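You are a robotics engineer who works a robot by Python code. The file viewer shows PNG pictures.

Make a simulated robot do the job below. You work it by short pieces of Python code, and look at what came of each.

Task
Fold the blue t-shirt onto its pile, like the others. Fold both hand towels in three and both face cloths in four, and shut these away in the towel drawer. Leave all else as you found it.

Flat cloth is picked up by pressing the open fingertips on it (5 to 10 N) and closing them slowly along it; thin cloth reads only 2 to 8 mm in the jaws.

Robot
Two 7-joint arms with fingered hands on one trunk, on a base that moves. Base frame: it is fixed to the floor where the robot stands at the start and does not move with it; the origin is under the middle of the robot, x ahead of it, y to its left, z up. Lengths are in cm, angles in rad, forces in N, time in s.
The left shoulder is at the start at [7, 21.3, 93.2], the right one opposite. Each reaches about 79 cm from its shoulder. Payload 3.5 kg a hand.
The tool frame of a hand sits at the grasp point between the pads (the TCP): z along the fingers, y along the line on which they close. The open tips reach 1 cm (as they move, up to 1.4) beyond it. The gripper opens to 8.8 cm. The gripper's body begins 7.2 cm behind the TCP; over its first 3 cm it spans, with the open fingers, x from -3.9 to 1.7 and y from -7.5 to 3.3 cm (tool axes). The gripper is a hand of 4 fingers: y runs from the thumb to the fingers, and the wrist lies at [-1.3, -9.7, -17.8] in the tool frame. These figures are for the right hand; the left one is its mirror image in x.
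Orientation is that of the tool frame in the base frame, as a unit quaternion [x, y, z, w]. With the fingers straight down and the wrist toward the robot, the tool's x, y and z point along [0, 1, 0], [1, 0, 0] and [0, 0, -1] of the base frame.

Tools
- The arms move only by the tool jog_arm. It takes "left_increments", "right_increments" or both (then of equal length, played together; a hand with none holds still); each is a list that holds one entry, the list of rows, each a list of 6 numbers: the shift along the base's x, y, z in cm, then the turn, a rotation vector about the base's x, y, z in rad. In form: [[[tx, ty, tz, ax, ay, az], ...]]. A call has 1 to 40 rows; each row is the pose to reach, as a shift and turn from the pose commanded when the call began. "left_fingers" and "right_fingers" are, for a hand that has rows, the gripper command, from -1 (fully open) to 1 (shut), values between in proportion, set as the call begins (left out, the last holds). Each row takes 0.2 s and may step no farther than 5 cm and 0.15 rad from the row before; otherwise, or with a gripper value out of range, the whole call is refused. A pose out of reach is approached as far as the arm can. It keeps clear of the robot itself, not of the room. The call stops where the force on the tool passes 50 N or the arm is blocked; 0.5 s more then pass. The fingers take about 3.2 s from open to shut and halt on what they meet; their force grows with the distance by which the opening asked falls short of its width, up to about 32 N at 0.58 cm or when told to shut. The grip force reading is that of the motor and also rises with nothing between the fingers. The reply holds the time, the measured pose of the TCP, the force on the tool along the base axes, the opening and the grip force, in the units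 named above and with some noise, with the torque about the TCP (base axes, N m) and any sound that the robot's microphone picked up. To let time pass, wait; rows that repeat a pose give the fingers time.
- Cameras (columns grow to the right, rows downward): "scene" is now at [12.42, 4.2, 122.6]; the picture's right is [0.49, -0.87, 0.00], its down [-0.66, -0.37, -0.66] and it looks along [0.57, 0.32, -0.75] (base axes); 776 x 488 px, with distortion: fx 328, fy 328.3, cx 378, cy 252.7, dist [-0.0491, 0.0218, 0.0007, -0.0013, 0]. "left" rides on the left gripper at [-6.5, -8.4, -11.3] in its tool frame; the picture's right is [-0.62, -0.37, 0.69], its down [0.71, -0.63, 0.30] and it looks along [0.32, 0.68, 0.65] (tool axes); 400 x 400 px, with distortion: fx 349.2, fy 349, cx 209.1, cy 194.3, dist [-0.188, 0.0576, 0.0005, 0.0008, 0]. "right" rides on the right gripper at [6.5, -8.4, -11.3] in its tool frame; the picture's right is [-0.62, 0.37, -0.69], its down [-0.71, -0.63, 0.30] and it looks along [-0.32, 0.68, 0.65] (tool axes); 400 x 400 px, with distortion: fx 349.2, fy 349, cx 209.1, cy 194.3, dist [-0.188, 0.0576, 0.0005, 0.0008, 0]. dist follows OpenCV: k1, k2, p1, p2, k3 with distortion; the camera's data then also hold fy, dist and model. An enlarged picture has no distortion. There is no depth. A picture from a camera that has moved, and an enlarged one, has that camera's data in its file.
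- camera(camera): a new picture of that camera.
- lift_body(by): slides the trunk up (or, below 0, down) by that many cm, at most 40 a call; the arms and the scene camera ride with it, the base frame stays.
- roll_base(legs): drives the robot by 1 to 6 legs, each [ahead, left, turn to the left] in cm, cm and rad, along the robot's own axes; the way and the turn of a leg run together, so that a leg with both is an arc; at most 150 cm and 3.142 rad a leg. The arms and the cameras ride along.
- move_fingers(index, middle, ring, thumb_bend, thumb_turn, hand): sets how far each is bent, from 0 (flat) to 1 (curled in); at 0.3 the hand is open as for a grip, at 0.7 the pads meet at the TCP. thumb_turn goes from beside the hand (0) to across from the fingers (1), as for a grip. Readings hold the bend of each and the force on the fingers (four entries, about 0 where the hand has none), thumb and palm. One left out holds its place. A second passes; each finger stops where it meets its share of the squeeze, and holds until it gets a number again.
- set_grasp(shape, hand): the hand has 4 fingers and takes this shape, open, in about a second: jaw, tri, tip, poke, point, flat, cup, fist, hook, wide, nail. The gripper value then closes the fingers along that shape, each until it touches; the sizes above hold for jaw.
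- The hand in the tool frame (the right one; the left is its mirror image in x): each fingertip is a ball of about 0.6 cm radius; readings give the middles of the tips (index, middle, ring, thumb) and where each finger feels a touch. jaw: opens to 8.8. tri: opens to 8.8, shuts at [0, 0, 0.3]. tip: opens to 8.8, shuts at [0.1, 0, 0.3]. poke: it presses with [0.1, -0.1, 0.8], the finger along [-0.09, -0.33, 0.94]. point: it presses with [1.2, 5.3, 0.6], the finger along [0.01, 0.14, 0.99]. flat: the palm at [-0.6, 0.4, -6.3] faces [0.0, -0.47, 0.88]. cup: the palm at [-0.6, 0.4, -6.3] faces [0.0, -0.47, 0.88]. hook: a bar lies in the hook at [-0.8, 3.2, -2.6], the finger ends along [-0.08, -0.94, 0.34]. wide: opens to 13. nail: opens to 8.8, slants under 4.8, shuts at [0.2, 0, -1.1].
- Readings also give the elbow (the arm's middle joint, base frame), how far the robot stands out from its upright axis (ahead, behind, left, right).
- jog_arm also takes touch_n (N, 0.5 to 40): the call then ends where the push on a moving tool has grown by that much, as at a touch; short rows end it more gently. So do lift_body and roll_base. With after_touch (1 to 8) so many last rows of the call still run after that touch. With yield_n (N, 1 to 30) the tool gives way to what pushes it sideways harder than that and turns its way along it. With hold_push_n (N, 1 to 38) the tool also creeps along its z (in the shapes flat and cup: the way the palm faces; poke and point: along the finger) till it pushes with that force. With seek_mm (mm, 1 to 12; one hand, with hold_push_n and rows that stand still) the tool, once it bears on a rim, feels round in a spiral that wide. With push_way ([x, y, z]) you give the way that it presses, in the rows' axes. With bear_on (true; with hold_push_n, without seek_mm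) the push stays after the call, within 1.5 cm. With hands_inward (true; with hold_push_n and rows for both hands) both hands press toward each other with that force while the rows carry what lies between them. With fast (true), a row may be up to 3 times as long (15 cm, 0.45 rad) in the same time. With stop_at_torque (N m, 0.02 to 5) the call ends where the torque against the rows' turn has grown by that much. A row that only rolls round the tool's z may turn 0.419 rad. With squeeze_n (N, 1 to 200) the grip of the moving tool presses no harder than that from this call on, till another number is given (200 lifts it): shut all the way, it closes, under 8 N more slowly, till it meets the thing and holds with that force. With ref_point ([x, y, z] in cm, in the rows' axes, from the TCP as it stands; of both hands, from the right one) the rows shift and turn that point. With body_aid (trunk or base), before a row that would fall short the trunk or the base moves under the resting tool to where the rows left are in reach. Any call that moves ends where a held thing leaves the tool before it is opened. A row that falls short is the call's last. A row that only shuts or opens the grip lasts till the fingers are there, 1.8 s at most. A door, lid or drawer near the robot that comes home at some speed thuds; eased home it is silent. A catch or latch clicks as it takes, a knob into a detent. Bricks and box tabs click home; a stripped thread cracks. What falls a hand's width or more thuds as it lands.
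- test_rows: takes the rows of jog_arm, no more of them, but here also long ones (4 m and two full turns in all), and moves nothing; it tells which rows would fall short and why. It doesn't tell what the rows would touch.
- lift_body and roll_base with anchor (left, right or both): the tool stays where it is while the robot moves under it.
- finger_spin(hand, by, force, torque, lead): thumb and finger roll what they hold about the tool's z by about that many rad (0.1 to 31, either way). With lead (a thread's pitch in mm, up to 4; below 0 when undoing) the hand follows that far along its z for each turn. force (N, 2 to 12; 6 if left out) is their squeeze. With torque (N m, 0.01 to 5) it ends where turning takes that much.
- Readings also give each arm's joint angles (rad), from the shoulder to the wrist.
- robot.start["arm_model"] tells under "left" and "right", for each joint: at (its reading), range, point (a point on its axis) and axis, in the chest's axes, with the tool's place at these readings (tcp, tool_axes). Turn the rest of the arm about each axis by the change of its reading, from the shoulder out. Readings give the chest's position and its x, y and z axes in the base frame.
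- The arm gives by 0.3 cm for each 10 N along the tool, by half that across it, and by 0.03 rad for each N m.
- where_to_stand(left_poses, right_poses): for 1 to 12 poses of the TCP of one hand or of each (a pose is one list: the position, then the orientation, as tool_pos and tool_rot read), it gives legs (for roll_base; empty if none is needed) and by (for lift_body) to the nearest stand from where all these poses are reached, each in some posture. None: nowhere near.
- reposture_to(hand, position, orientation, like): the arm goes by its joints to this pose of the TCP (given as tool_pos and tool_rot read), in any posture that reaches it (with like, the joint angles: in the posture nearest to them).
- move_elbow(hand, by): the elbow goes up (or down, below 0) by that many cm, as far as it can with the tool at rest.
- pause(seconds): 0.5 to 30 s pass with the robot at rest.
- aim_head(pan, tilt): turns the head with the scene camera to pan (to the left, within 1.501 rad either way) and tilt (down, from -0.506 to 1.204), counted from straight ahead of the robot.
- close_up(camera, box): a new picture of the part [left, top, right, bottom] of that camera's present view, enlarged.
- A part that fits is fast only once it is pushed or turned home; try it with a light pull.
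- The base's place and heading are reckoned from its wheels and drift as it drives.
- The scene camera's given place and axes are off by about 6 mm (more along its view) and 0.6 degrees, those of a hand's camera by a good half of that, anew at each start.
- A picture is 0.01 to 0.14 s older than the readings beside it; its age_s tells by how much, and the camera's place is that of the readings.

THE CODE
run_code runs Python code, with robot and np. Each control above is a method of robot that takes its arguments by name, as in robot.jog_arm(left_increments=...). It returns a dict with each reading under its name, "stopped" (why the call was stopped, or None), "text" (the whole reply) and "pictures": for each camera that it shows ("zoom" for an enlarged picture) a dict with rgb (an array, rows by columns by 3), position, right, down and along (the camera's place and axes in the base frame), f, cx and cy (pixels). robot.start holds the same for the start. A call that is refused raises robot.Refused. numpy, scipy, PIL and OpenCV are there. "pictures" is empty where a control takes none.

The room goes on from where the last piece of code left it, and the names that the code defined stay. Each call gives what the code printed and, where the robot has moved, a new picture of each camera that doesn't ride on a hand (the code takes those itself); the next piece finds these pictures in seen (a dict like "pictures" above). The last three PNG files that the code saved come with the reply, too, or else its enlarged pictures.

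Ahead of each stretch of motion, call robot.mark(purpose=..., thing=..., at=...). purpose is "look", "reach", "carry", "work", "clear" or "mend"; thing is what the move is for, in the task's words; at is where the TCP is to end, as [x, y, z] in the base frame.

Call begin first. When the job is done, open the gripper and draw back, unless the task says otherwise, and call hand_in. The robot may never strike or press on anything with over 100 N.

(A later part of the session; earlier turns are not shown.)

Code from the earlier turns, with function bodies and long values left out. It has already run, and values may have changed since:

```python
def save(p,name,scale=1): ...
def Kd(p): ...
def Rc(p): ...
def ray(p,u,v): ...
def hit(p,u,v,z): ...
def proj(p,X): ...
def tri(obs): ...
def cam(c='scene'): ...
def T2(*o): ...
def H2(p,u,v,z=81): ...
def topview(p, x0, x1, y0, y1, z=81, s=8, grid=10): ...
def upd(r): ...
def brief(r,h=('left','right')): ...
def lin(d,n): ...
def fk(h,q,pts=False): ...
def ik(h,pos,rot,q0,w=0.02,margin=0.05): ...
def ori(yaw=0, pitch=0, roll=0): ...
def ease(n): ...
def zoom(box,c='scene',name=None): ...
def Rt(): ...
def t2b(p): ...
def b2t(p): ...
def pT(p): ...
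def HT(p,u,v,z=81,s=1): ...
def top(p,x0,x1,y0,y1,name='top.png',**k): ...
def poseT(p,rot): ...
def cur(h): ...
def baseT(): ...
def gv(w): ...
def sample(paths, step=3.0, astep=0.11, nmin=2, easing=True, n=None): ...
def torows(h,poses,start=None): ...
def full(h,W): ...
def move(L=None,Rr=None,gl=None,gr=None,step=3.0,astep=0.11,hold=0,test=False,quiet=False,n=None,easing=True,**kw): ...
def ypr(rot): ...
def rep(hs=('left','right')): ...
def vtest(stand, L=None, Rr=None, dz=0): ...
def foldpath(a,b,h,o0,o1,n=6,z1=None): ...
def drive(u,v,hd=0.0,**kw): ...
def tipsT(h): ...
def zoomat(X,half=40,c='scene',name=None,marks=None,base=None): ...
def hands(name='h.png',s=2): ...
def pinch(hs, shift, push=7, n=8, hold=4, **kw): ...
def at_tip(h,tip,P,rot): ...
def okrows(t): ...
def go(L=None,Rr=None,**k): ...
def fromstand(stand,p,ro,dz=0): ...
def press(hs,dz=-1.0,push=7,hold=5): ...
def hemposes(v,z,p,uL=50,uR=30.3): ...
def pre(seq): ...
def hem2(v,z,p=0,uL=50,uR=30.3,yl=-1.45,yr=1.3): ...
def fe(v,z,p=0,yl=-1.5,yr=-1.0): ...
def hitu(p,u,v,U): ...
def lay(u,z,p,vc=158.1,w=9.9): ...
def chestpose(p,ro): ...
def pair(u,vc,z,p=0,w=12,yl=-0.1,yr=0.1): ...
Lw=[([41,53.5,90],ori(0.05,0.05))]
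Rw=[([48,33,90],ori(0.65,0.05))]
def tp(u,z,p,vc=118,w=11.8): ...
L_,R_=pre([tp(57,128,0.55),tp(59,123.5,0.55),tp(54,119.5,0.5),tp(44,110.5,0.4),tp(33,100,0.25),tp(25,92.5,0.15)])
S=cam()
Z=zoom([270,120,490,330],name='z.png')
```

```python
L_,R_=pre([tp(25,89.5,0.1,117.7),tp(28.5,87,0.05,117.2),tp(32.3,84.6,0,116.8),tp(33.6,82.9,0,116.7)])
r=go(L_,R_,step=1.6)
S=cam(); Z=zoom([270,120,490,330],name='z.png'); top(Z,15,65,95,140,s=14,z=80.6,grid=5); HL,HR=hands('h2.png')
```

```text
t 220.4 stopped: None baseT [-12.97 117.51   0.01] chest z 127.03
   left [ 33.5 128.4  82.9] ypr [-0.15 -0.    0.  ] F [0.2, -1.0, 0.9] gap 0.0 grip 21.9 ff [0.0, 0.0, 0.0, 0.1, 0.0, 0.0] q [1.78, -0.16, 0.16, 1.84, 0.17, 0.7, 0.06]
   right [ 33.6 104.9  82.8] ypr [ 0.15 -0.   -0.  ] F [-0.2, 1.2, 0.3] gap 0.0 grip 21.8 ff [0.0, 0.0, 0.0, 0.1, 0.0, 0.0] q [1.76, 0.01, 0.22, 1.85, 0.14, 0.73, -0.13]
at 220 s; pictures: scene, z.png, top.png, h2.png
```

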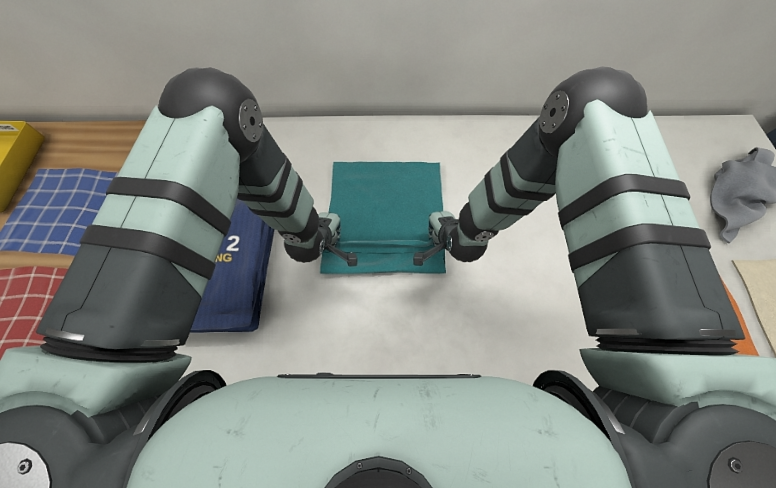

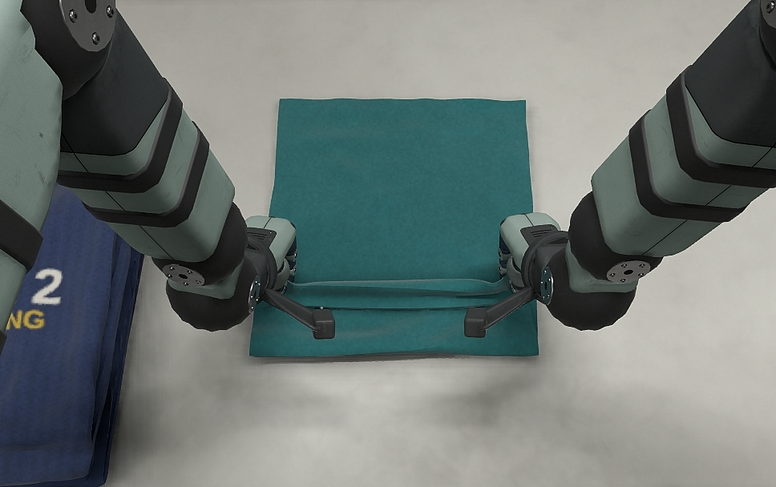

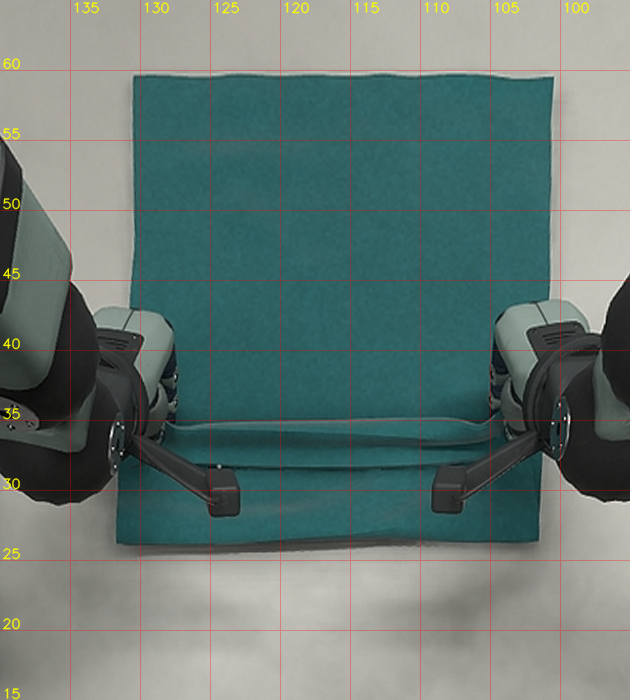

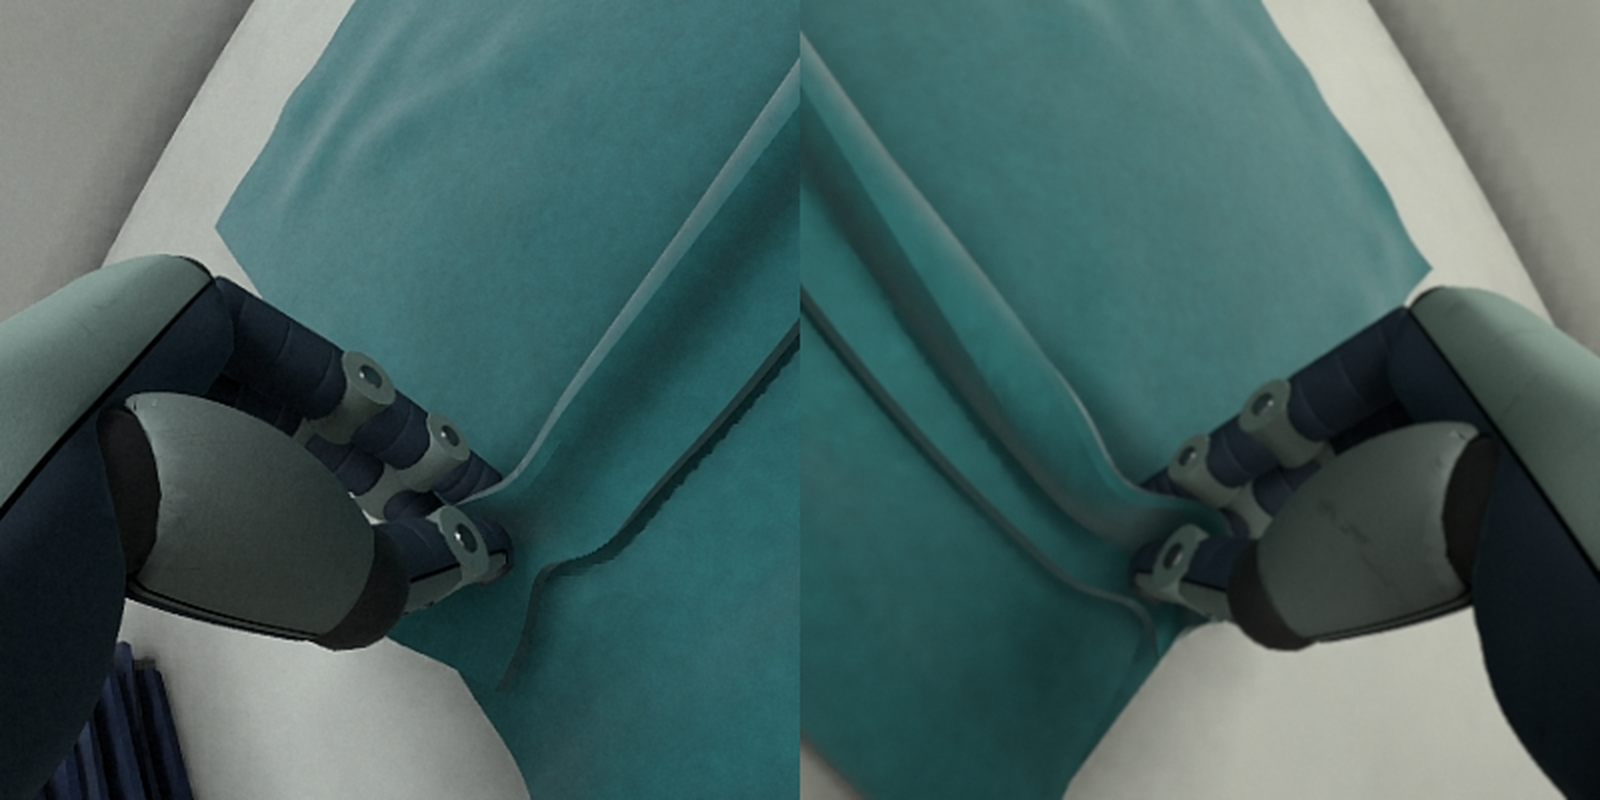

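```python
robot.mark(purpose='clear',thing='teal hand towel',at=list(t2b([36,128.4,83])))
L_,R_=pre([tp(35.4,83.0,0.1,116.7)])
r=go(L_,R_,n=8,easing=False,gl=gv(4.0),gr=gv(4.0),hold=1)
HL,HR=hands('h2.png'); Z=zoom([290,180,470,300],name='z.png')
```

```text
t 222.8 stopped: None baseT [-12.97 117.51   0.01] chest z 127.03
   left [ 35.4 128.5  83. ] ypr [-0.15  0.1   0.  ] F [-0.2, -0.2, 0.0] gap 4.02 grip 0.0 ff [0.0, 0.0, 0.1, 0.0, 0.0, 0.1] q [1.74, -0.16, 0.15, 1.81, 0.16, 0.81, 0.06]
   right [ 35.3 104.9  83. ] ypr [ 0.15  0.1  -0.  ] F [0.0, 0.1, 0.1] gap 4.0 grip 0.0 ff [0.1, 0.1, 0.0, 0.0, 0.0, 0.0] q [1.73, 0.01, 0.2, 1.83, 0.09, 0.83, -0.16]
at 223 s; pictures: scene, h2.png, z.png
```

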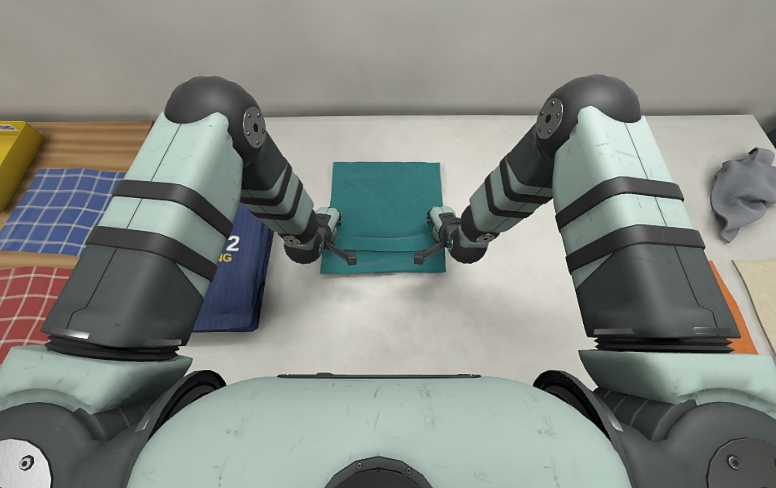

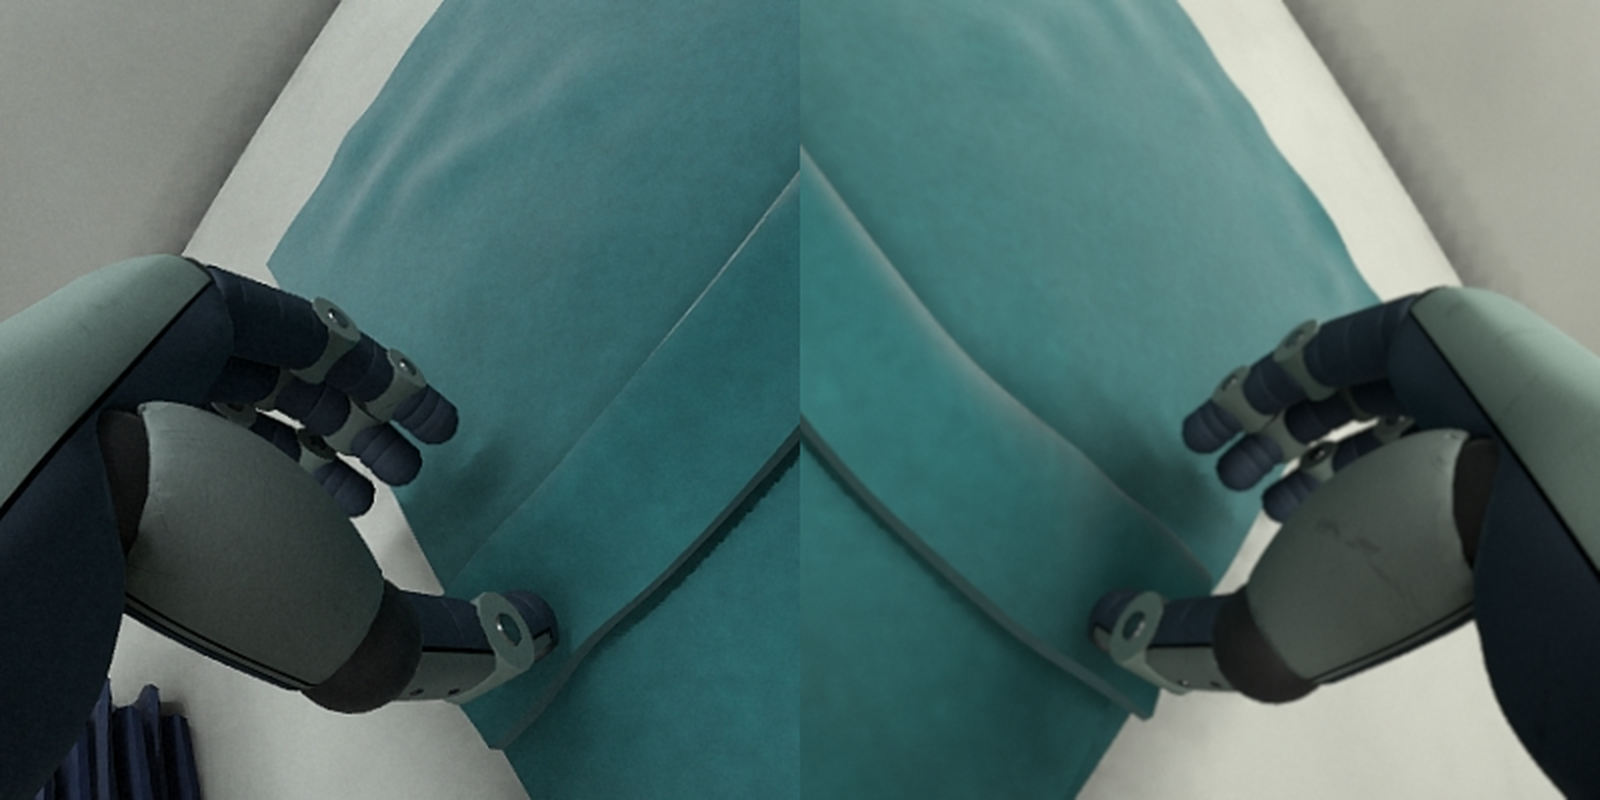

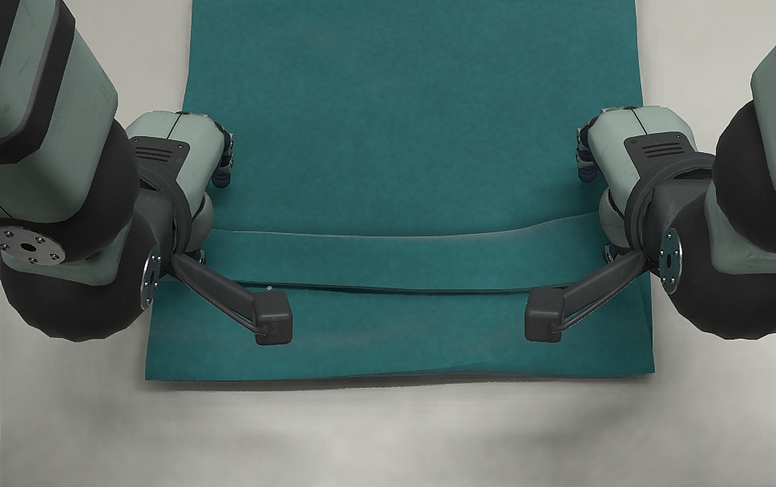

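```python
robot.mark(purpose='work',thing='teal hand towel',at=list(t2b([45,127,86])))
oL=ori(-0.15,0.25); oR=ori(0.15,0.25)
def thumbs(u,z,vl=126.5,vr=106.3): return at_tip('left',3,[u,vl,z],oL),at_tip('right',3,[u,vr,z],oR)
L_,R_=pre([thumbs(30.6,82.6),thumbs(30.2,81.5),thumbs(33,81.45),thumbs(36,81.6),thumbs(39,81.55),thumbs(42,81.4),thumbs(44,85)])
r=go(L_,R_,step=1.3)
HL,HR=hands('h2.png'); Z=zoom([290,150,470,290],name='z.png')
```

```text
t 227.0 stopped: None baseT [-12.97 117.51   0.01] chest z 127.02
   left [ 46.5 126.   85.9] ypr [-0.15  0.25  0.  ] F [-0.2, 0.1, -0.5] gap 3.98 grip 0.1 ff [0.1, 0.1, 0.1, 0.0, 0.0, 0.0] q [1.72, -0.16, 0.15, 1.47, 0.13, 0.65, -0.0]
   right [ 46.5 106.6  85.8] ypr [ 0.15  0.25 -0.  ] F [0.1, 0.0, -0.1] gap 4.02 grip 0.0 ff [0.0, 0.1, 0.0, 0.1, 0.1, 0.0] q [1.72, -0.04, 0.18, 1.5, 0.06, 0.67, -0.15]
at 227 s; pictures: scene, h2.png, z.png
```

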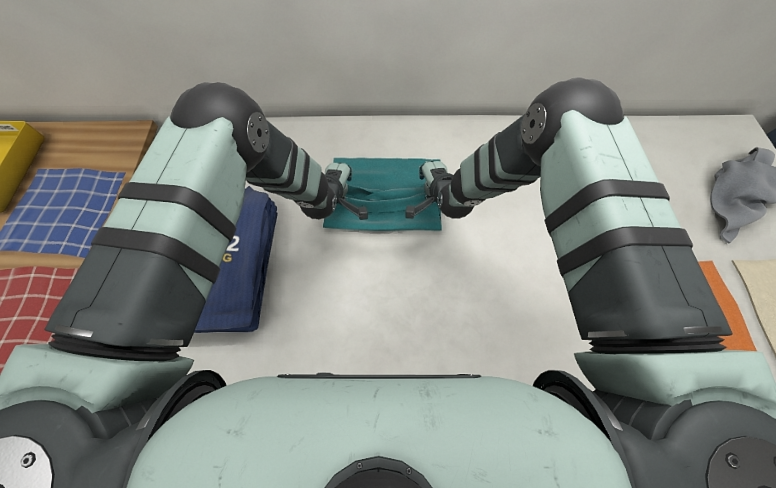

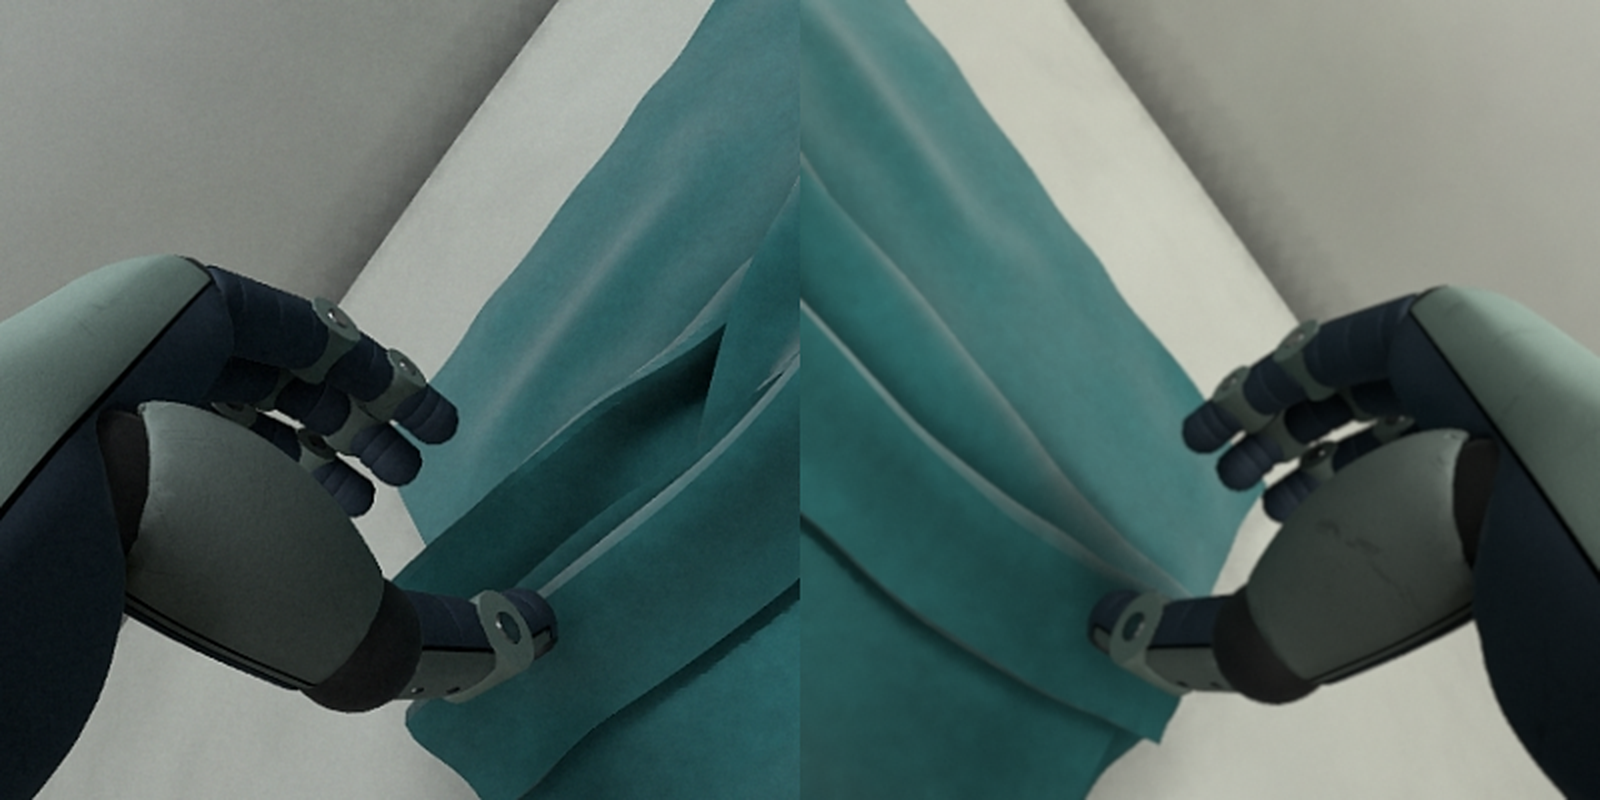

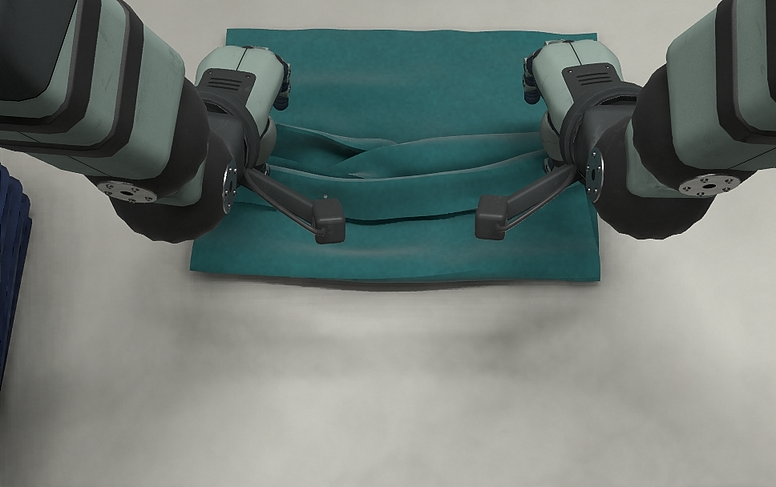

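```python
top(Z,25,68,95,140,s=18,z=80.8,grid=5)
print('L tail edge',HT(HL,540,785,81.2,2),HT(HL,798,578,81.2,2),'crease',HT(HL,560,580,81.6,2),HT(HL,798,355,81.6,2))
print('R tail edge',HT(HR,1158-800,742,81.2,2),HT(HR,2,513,81.2,2),'crease',HT(HR,1100-800,555,81.6,2),HT(HR,2,300,81.6,2))
```

```text
L tail edge [ 43.2 129.9  81.2] [ 42.2 122.3  81.2] crease [ 46.7 126.4  81.6] [ 45.5 118.5  81.6]
R tail edge [ 45.4 101.6  81.2] [ 42.5 111.7  81.2] crease [ 47.9 106.   81.6] [ 45.6 115.6  81.6]
at 227 s; pictures: top.png
```

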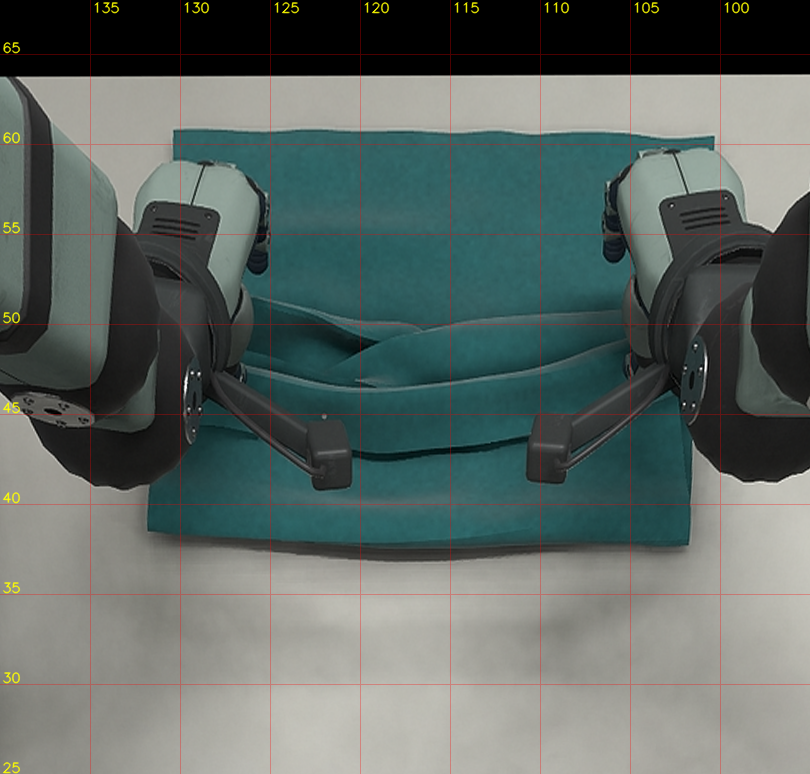

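```python
robot.mark(purpose='mend',thing='teal hand towel',at=list(t2b([29.5,126.5,82])))
def tipw(w,which):  # tool-frame tip middle for an opening w
    return np.array([0,(w/2+0.6)*(1 if which=='f' else -1),0.3-0.2*max(0,(w-5)/3.8)])
def by_tip(P,rot,w,which): return (np.array(P,float)-rot@tipw(w,which),rot)
oL=ori(-0.05,0.4); oR=ori(0.05,0.4)
Lw=[by_tip([41,126.5,83.5],oL,1.6,'t'),by_tip([40.7,126.5,81.3],oL,1.6,'t')]
Rw=[by_tip([42,106.3,83.5],oR,1.6,'t'),by_tip([41.8,106.3,81.3],oR,1.6,'t')]
r=go(Lw,Rw,gl=gv(1.6),gr=gv(1.6),n=7)
HL,HR=hands('h1.png')
Lw=[by_tip([27.8,126.5,81.3],oL,1.6,'t')]
Rw=[by_tip([29.2,106.3,81.3],oR,1.6,'t')]
r=go(Lw,Rw,step=1.5)
HL,HR=hands('h2.png'); Z=zoom([270,130,490,310]); top(Z,15,65,95,140,s=16,z=80.6,grid=5)
```

```text
t 228.9 stopped: None baseT [-12.97 117.51   0.01] chest z 127.03
   left [ 41.9 126.4  82.2] ypr [-0.05  0.4  -0.  ] F [0.2, 0.0, 1.0] gap 1.62 grip 0.1 ff [0.0, 0.1, 0.0, 0.1, 0.0, 0.0] q [1.54, -0.14, 0.28, 1.52, 0.41, 1.04, 0.15]
   right [ 43.  106.4  82.2] ypr [0.05 0.4  0.  ] F [0.2, 0.0, 0.8] gap 1.7 grip 0.0 ff [0.0, 0.0, 0.1, 0.0, 0.1, 0.1] q [1.54, -0.03, 0.26, 1.52, 0.22, 1.03, -0.05]
t 231.6 stopped: None baseT [-12.97 117.51   0.01] chest z 127.03
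   left [ 29.  126.5  82.2] ypr [-0.05  0.4  -0.  ] F [0.4, -0.4, 2.5] gap 1.5 grip 0.2 ff [0.0, 0.0, 0.1, 0.1, 0.0, 0.0] q [1.33, 0.13, 0.64, 1.87, 0.77, 1.53, 0.1]
   right [ 30.4 106.4  82.2] ypr [0.04 0.4  0.  ] F [0.8, 0.3, 1.1] gap 1.7 grip 0.1 ff [0.0, 0.0, 0.0, 0.0, 0.1, 0.1] q [1.45, 0.1, 0.43, 1.9, 0.38, 1.47, -0.07]
at 232 s; pictures: scene, h1.png, h2.png, top.png
```

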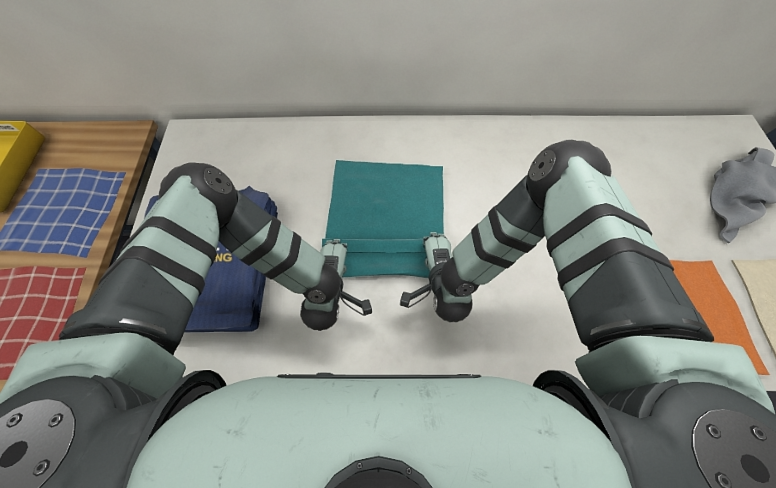

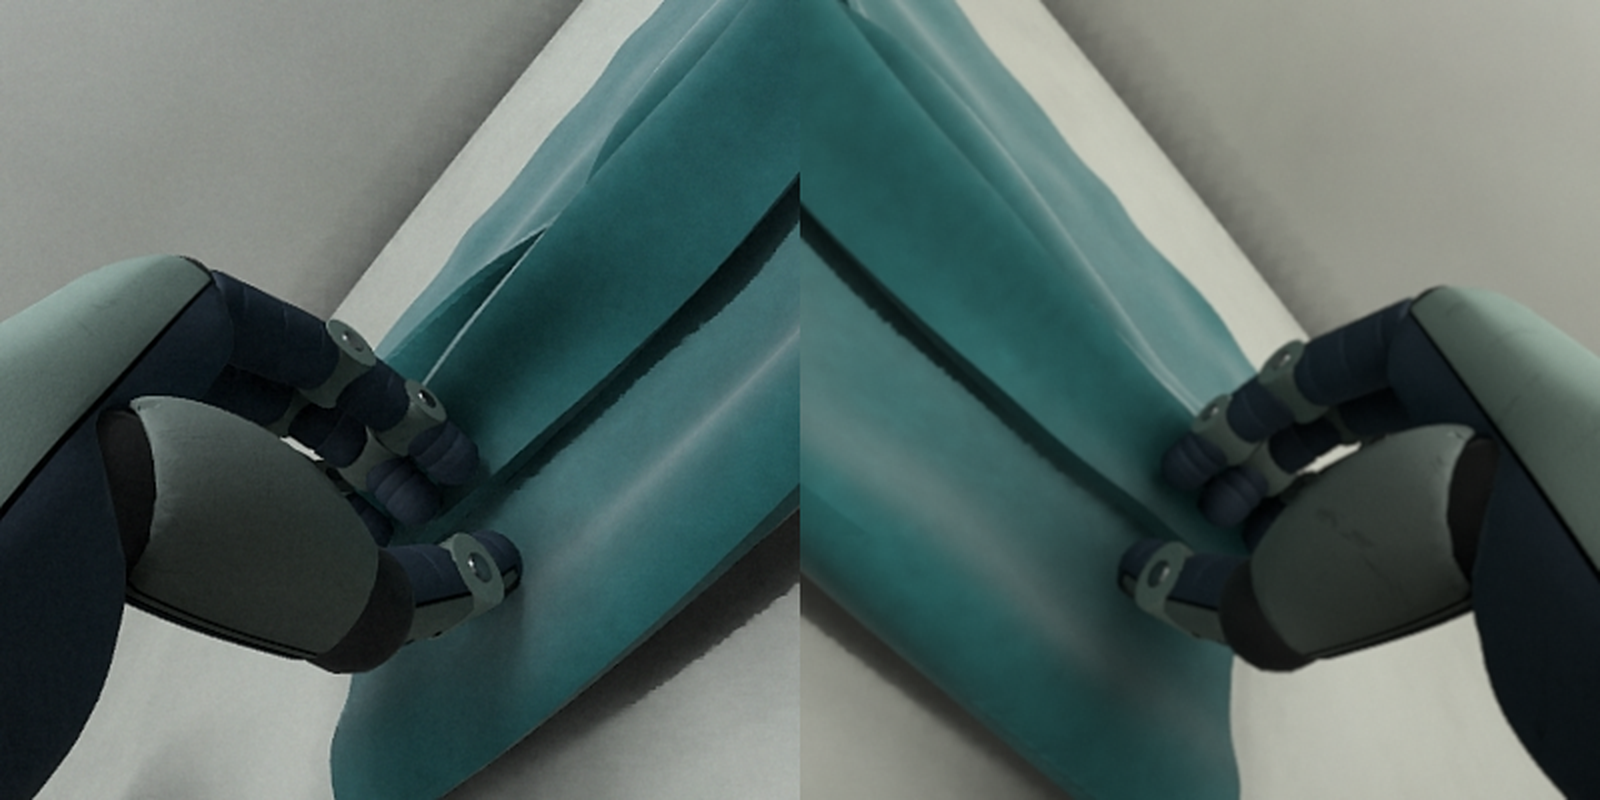

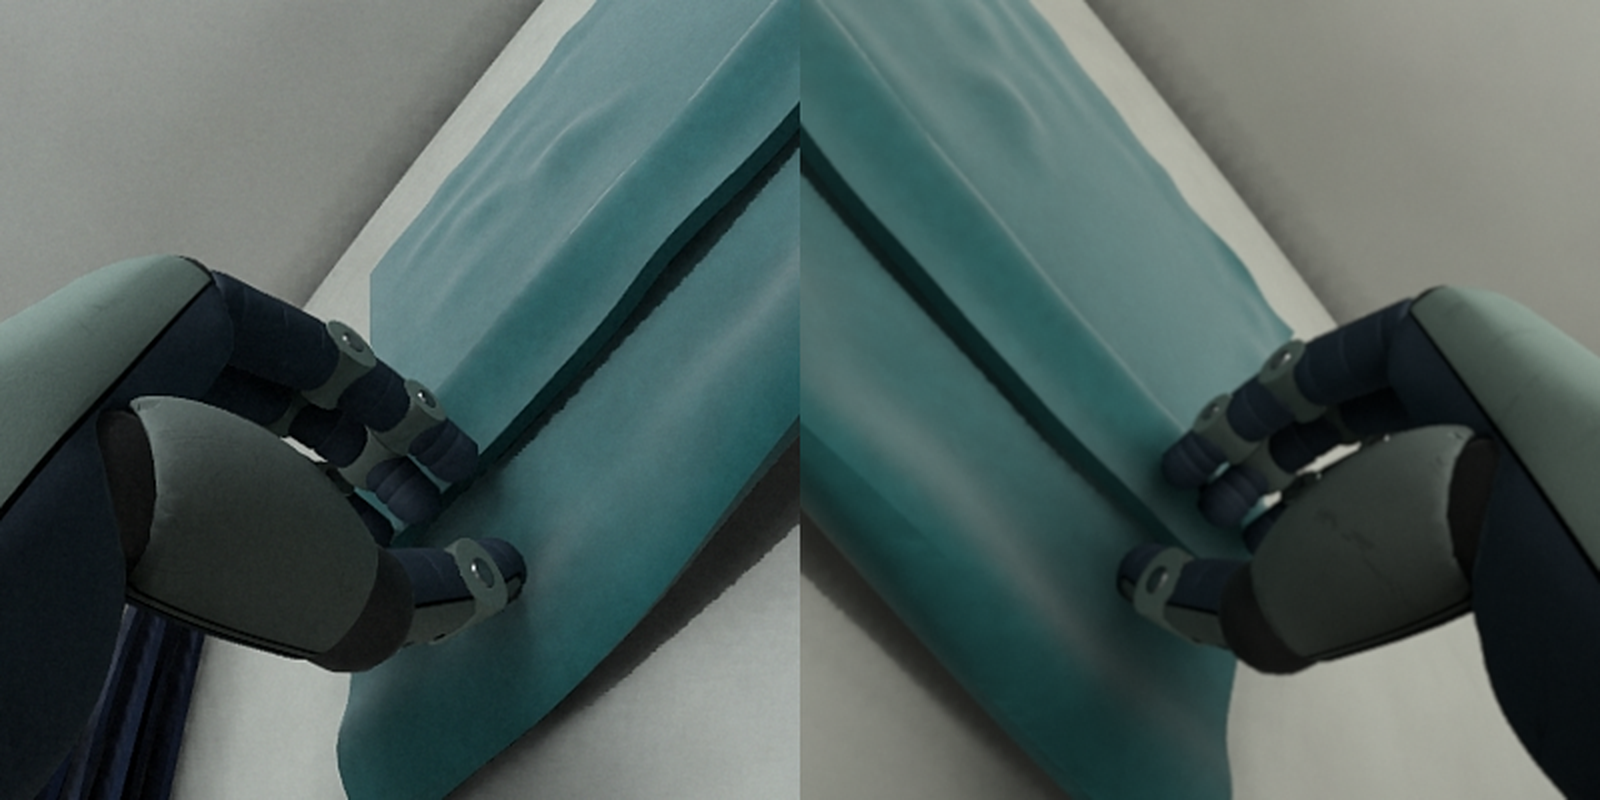

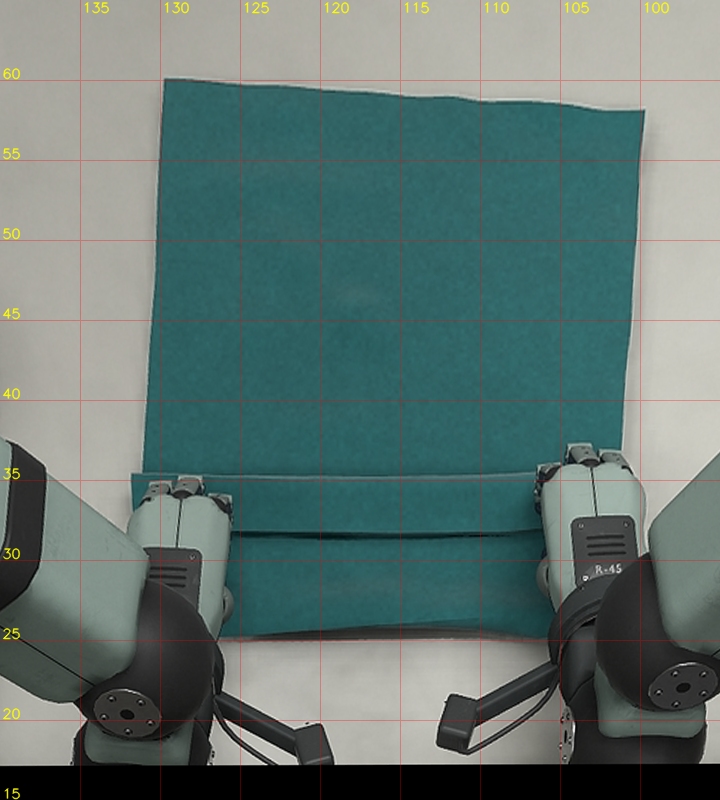

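```python
def spread(spec,w0,w1=8.8,pin='t',zpin=81.25,zstroke=81.75,z0=None,extra=1,rate=2.75):
    # spec: {hand:(pin point (u,v), yaw)}; the pinning tip stays while the hand opens
    n=int(np.ceil((w1-w0)/rate/0.2))+extra; args={}
    for h,(P,yaw) in spec.items():
        poses=[]; p_now=ypr(cur(h)[1])[1]
        for i in range(1,n+1):
            w=min(w1,w0+rate*0.2*i); dz=zstroke-zpin+(0.12 if pin=='t' else -0.12)*max(0,(w-5)/3.8)
            p=np.arcsin(dz/(w+1.2))*(1 if pin=='t' else -1)
            p=float(np.clip(p,p_now-0.13,p_now+0.13)); p_now=p
            poses.append(by_tip([P[0],P[1],zpin],ori(yaw,p),w,pin))
        args[h+'_increments']=[torows(h,poses)]; args[h+'_fingers']=gv(w1)
    t=robot.test_rows(**{k:v for k,v in args.items() if k.endswith('increments')})
    if not okrows(t): print(t['text']); raise RuntimeError('short')
    r=upd(robot.jog_arm(**args)); rep(list(spec)); return r
print(tipsT('left'),tipsT('right'))
r=spread(dict(left=(tipsT('left')[3][:2],-0.05),right=(tipsT('right')[3][:2],0.04)),1.6)
print(tipsT('left'),tipsT('right'))
HL,HR=hands('h2.png'); Z=zoom([270,130,490,310]); top(Z,15,65,95,140,s=16,z=80.6,grid=5)
```

```text
[[ 30.48 125.95  82.42]
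 [ 30.48 127.4   82.42]
 [ 30.47 128.76  82.67]
 [ 27.83 126.65  81.31]] [[ 31.75 107.01  82.38]
 [ 31.77 105.58  82.47]
 [ 31.82 104.2   82.66]
 [ 29.04 106.36  81.41]]
t 235.1 stopped: None baseT [-12.97 117.51   0.01] chest z 127.14
   left [ 32.8 126.3  81.6] ypr [-0.05  0.07 -0.  ] F [-0.4, -0.3, 1.4] gap 7.7 grip 0.0 ff [0.1, 0.0, 0.0, 0.1, 0.0, 0.0] q [1.6, 0.04, 0.5, 1.79, 0.52, 0.87, 0.02]
   right [ 34.  106.5  81.6] ypr [0.04 0.06 0.  ] F [0.2, -0.1, 1.6] gap 8.59 grip 0.1 ff [0.1, 0.0, 0.1, 0.0, 0.1, 0.1] q [1.59, 0.19, 0.53, 1.78, 0.42, 0.87, -0.18]
[[ 37.49 125.6   81.7 ]
 [ 37.7  127.    81.78]
 [ 37.86 128.35  81.81]
 [ 27.77 126.49  81.12]] [[ 38.94 107.29  81.64]
 [ 39.05 105.89  81.61]
 [ 39.2  104.49  81.97]
 [ 29.03 106.34  81.17]]
at 236 s; pictures: scene, h2.png, top.png
```

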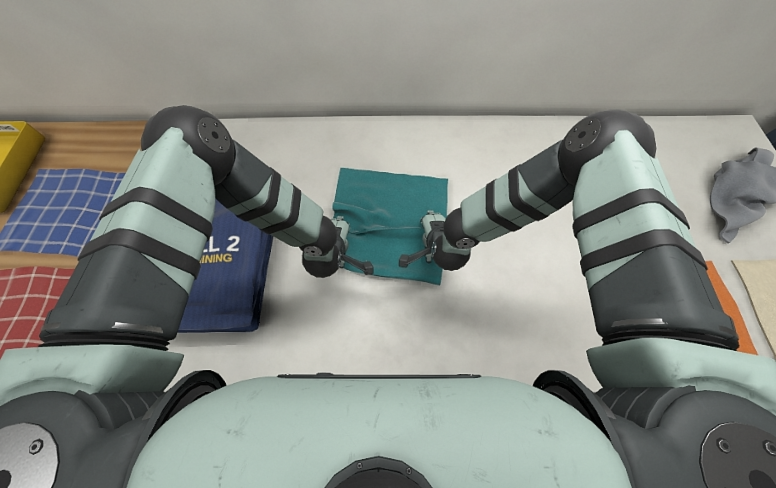

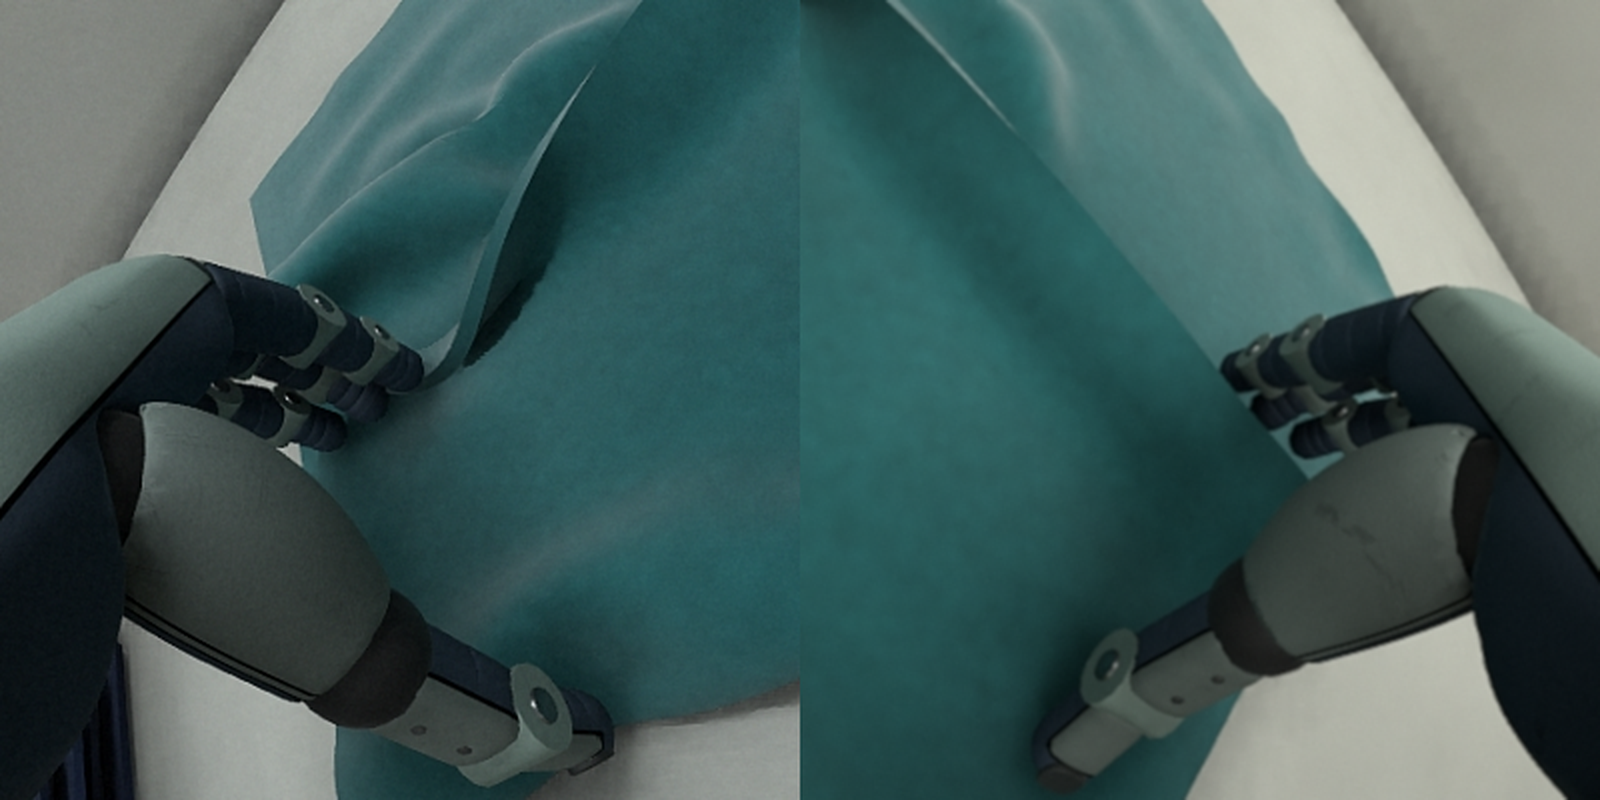

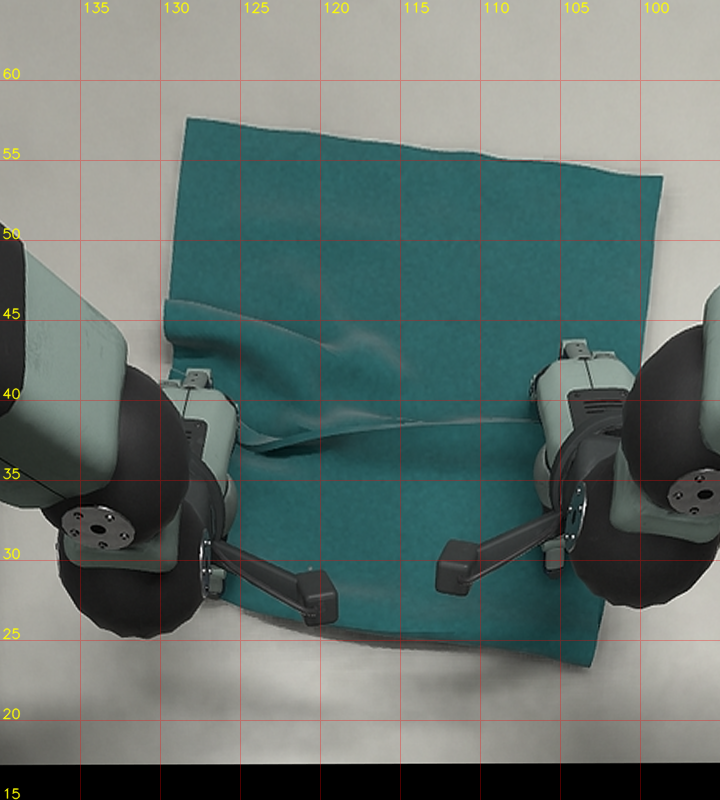

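```python
Lw=[by_tip([27.7,126.5,81.15],ori(-0.05,0.3),8.8,'t'),by_tip([23.6,126.9,81.15],ori(-0.05,0.3),8.8,'t')]
Rw=[by_tip([29.0,106.3,81.25],ori(0.04,0.3),8.8,'t'),by_tip([29.0,106.3,81.25],ori(0.04,0.3),8.8,'t')]
r=go(Lw,Rw,step=1.3,astep=0.09)
print(tipsT('left'),tipsT('right'))
HL,HR=hands('h2.png'); Z=zoom([270,130,490,310]); top(Z,15,65,95,140,s=16,z=80.6,grid=5)
```

```text
t 237.6 stopped: None baseT [-12.97 117.51   0.01] chest z 127.14
   left [ 28.3 126.8  82.6] ypr [-0.05  0.29  0.  ] F [-0.2, 0.1, 0.0] gap 8.54 grip 0.1 ff [0.0, 0.1, 0.0, 0.0, 0.0, 0.0] q [1.39, 0.17, 0.68, 1.93, 0.81, 1.4, 0.1]
   right [ 33.7 106.5  82.9] ypr [ 0.05  0.3  -0.01] F [-0.1, -0.3, 1.3] gap 8.26 grip 0.1 ff [0.0, 0.0, 0.0, 0.0, 0.0, 0.1] q [1.54, 0.14, 0.47, 1.85, 0.35, 1.23, -0.16]
[[ 33.08 125.96  83.69]
 [ 33.18 127.36  83.72]
 [ 33.2  128.81  83.93]
 [ 23.44 126.94  81.02]] [[ 38.49 107.26  84.06]
 [ 38.59 105.86  84.06]
 [ 38.71 104.44  84.32]
 [ 28.97 106.31  81.24]]
at 238 s; pictures: scene, h2.png, top.png
```

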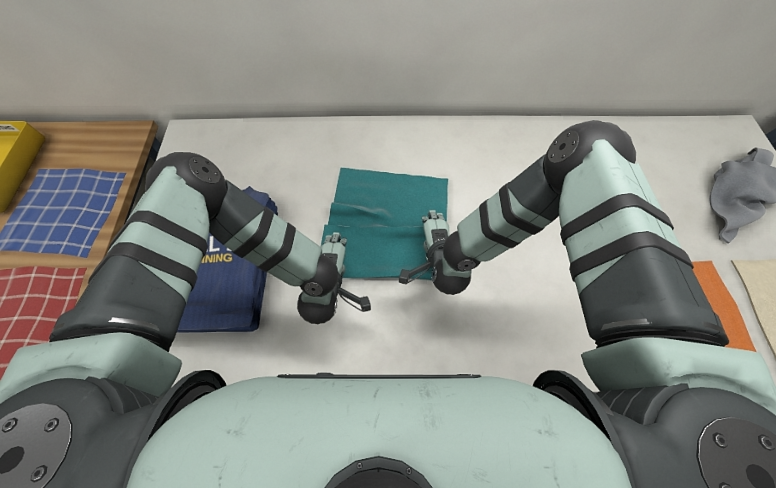

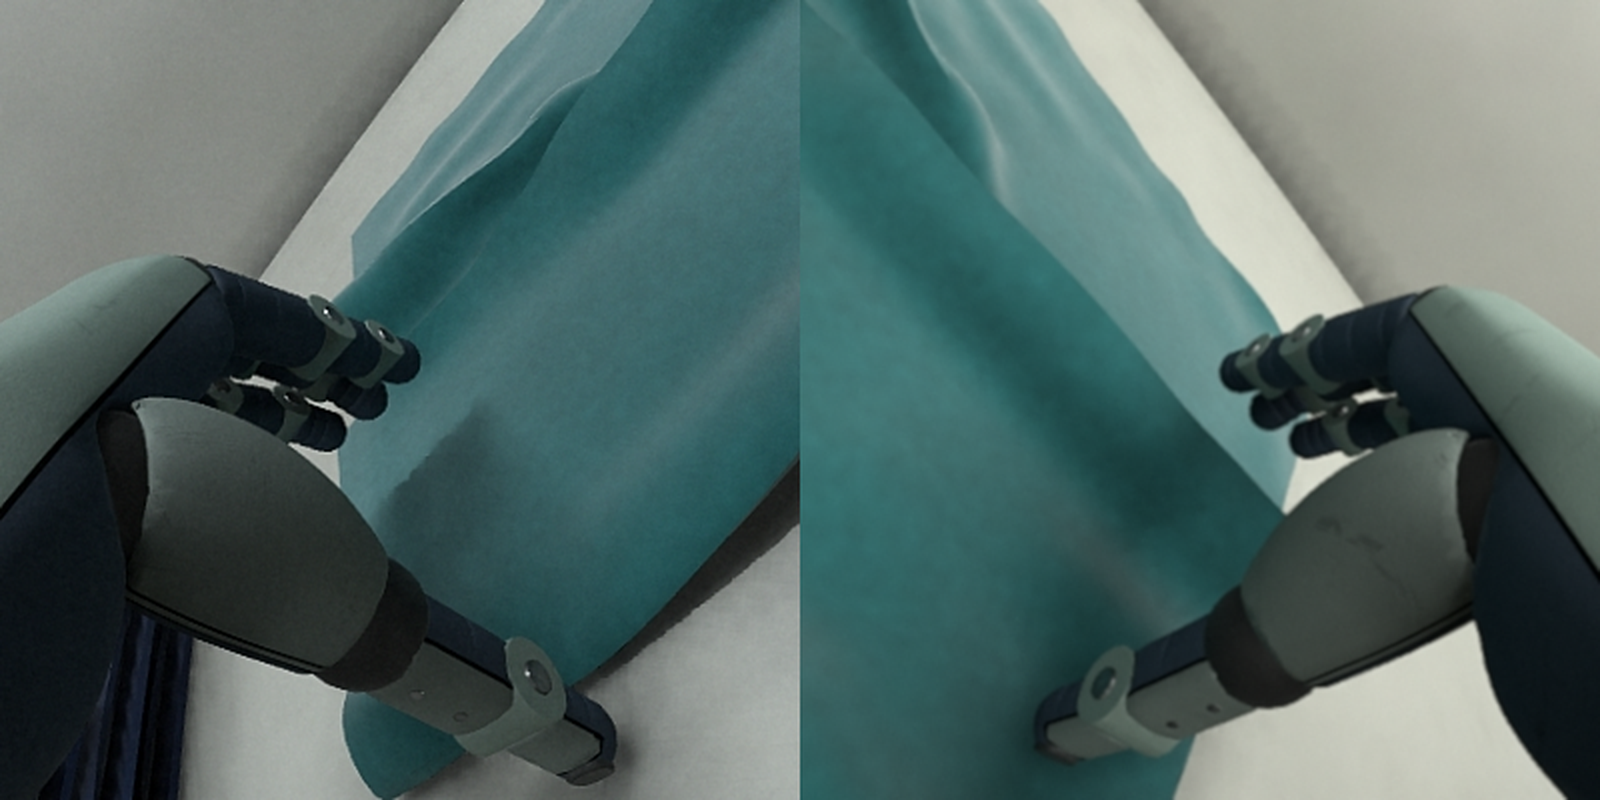

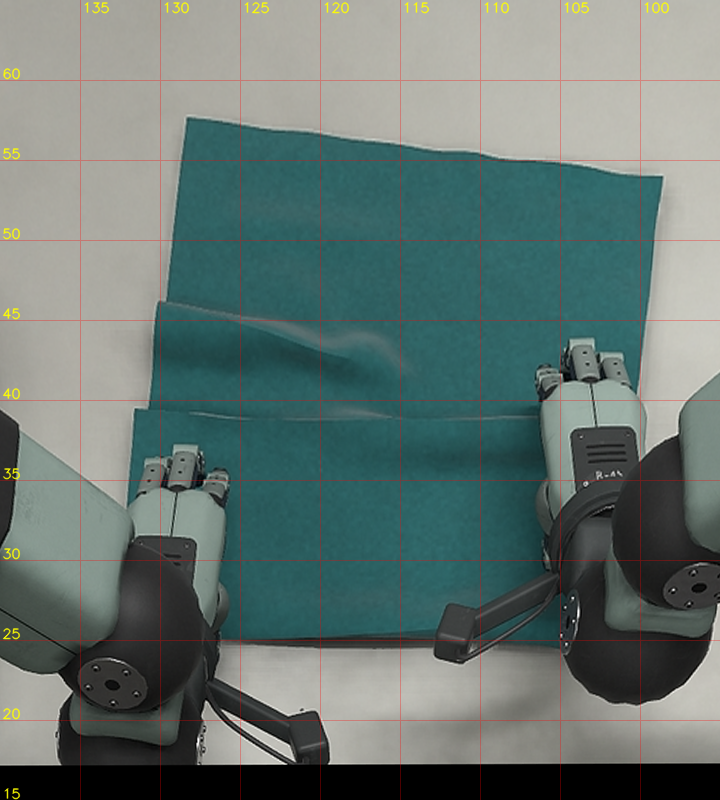

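```python
def tq(u,z,p,vl=126,vr=101.5): return ([u+1.5,vl,z],ori(-0.12,p)),([u-1.5,vr,z],ori(-0.12,p))
seq=[tq(45,87,0.1),tq(54.5,85,0),tq(54.5,81,0),tq(42,92,0.2),tq(29,83,0.4)]
for st,dz in(((-13,117.5,0),-12),((-13,117.5,0),-17),((-9,115,-0.1),-5),((-9,115,-0.1),-8),((-7,115,-0.1),0)):
    L_,R_=pre(seq); print(st,dz,[s[:130].replace('hand would fall short','') for s in vtest(st,L_,R_,dz)])
```

```text
(-13, 117.5, 0) -12 ["right : row 5 (row 5: the arm would meet the robot's body; short by 3.2 cm and 0.035 rad; another posture of "]
(-13, 117.5, 0) -17 ["right : row 5 (row 5: the arm would meet the robot's body; short by 2.6 cm and 0.035 rad; the last pose is in"]
(-9, 115, -0.1) -5 ['every row is in reach']
(-9, 115, -0.1) -8 ['right : row 5 (row 5: joint 2, 5 at its end (1 is at the shoulder); short by 5.8 cm and 0.07 rad; another pos']
(-7, 115, -0.1) 0 ['every row is in reach']
at 238 s; pictures: scene
```

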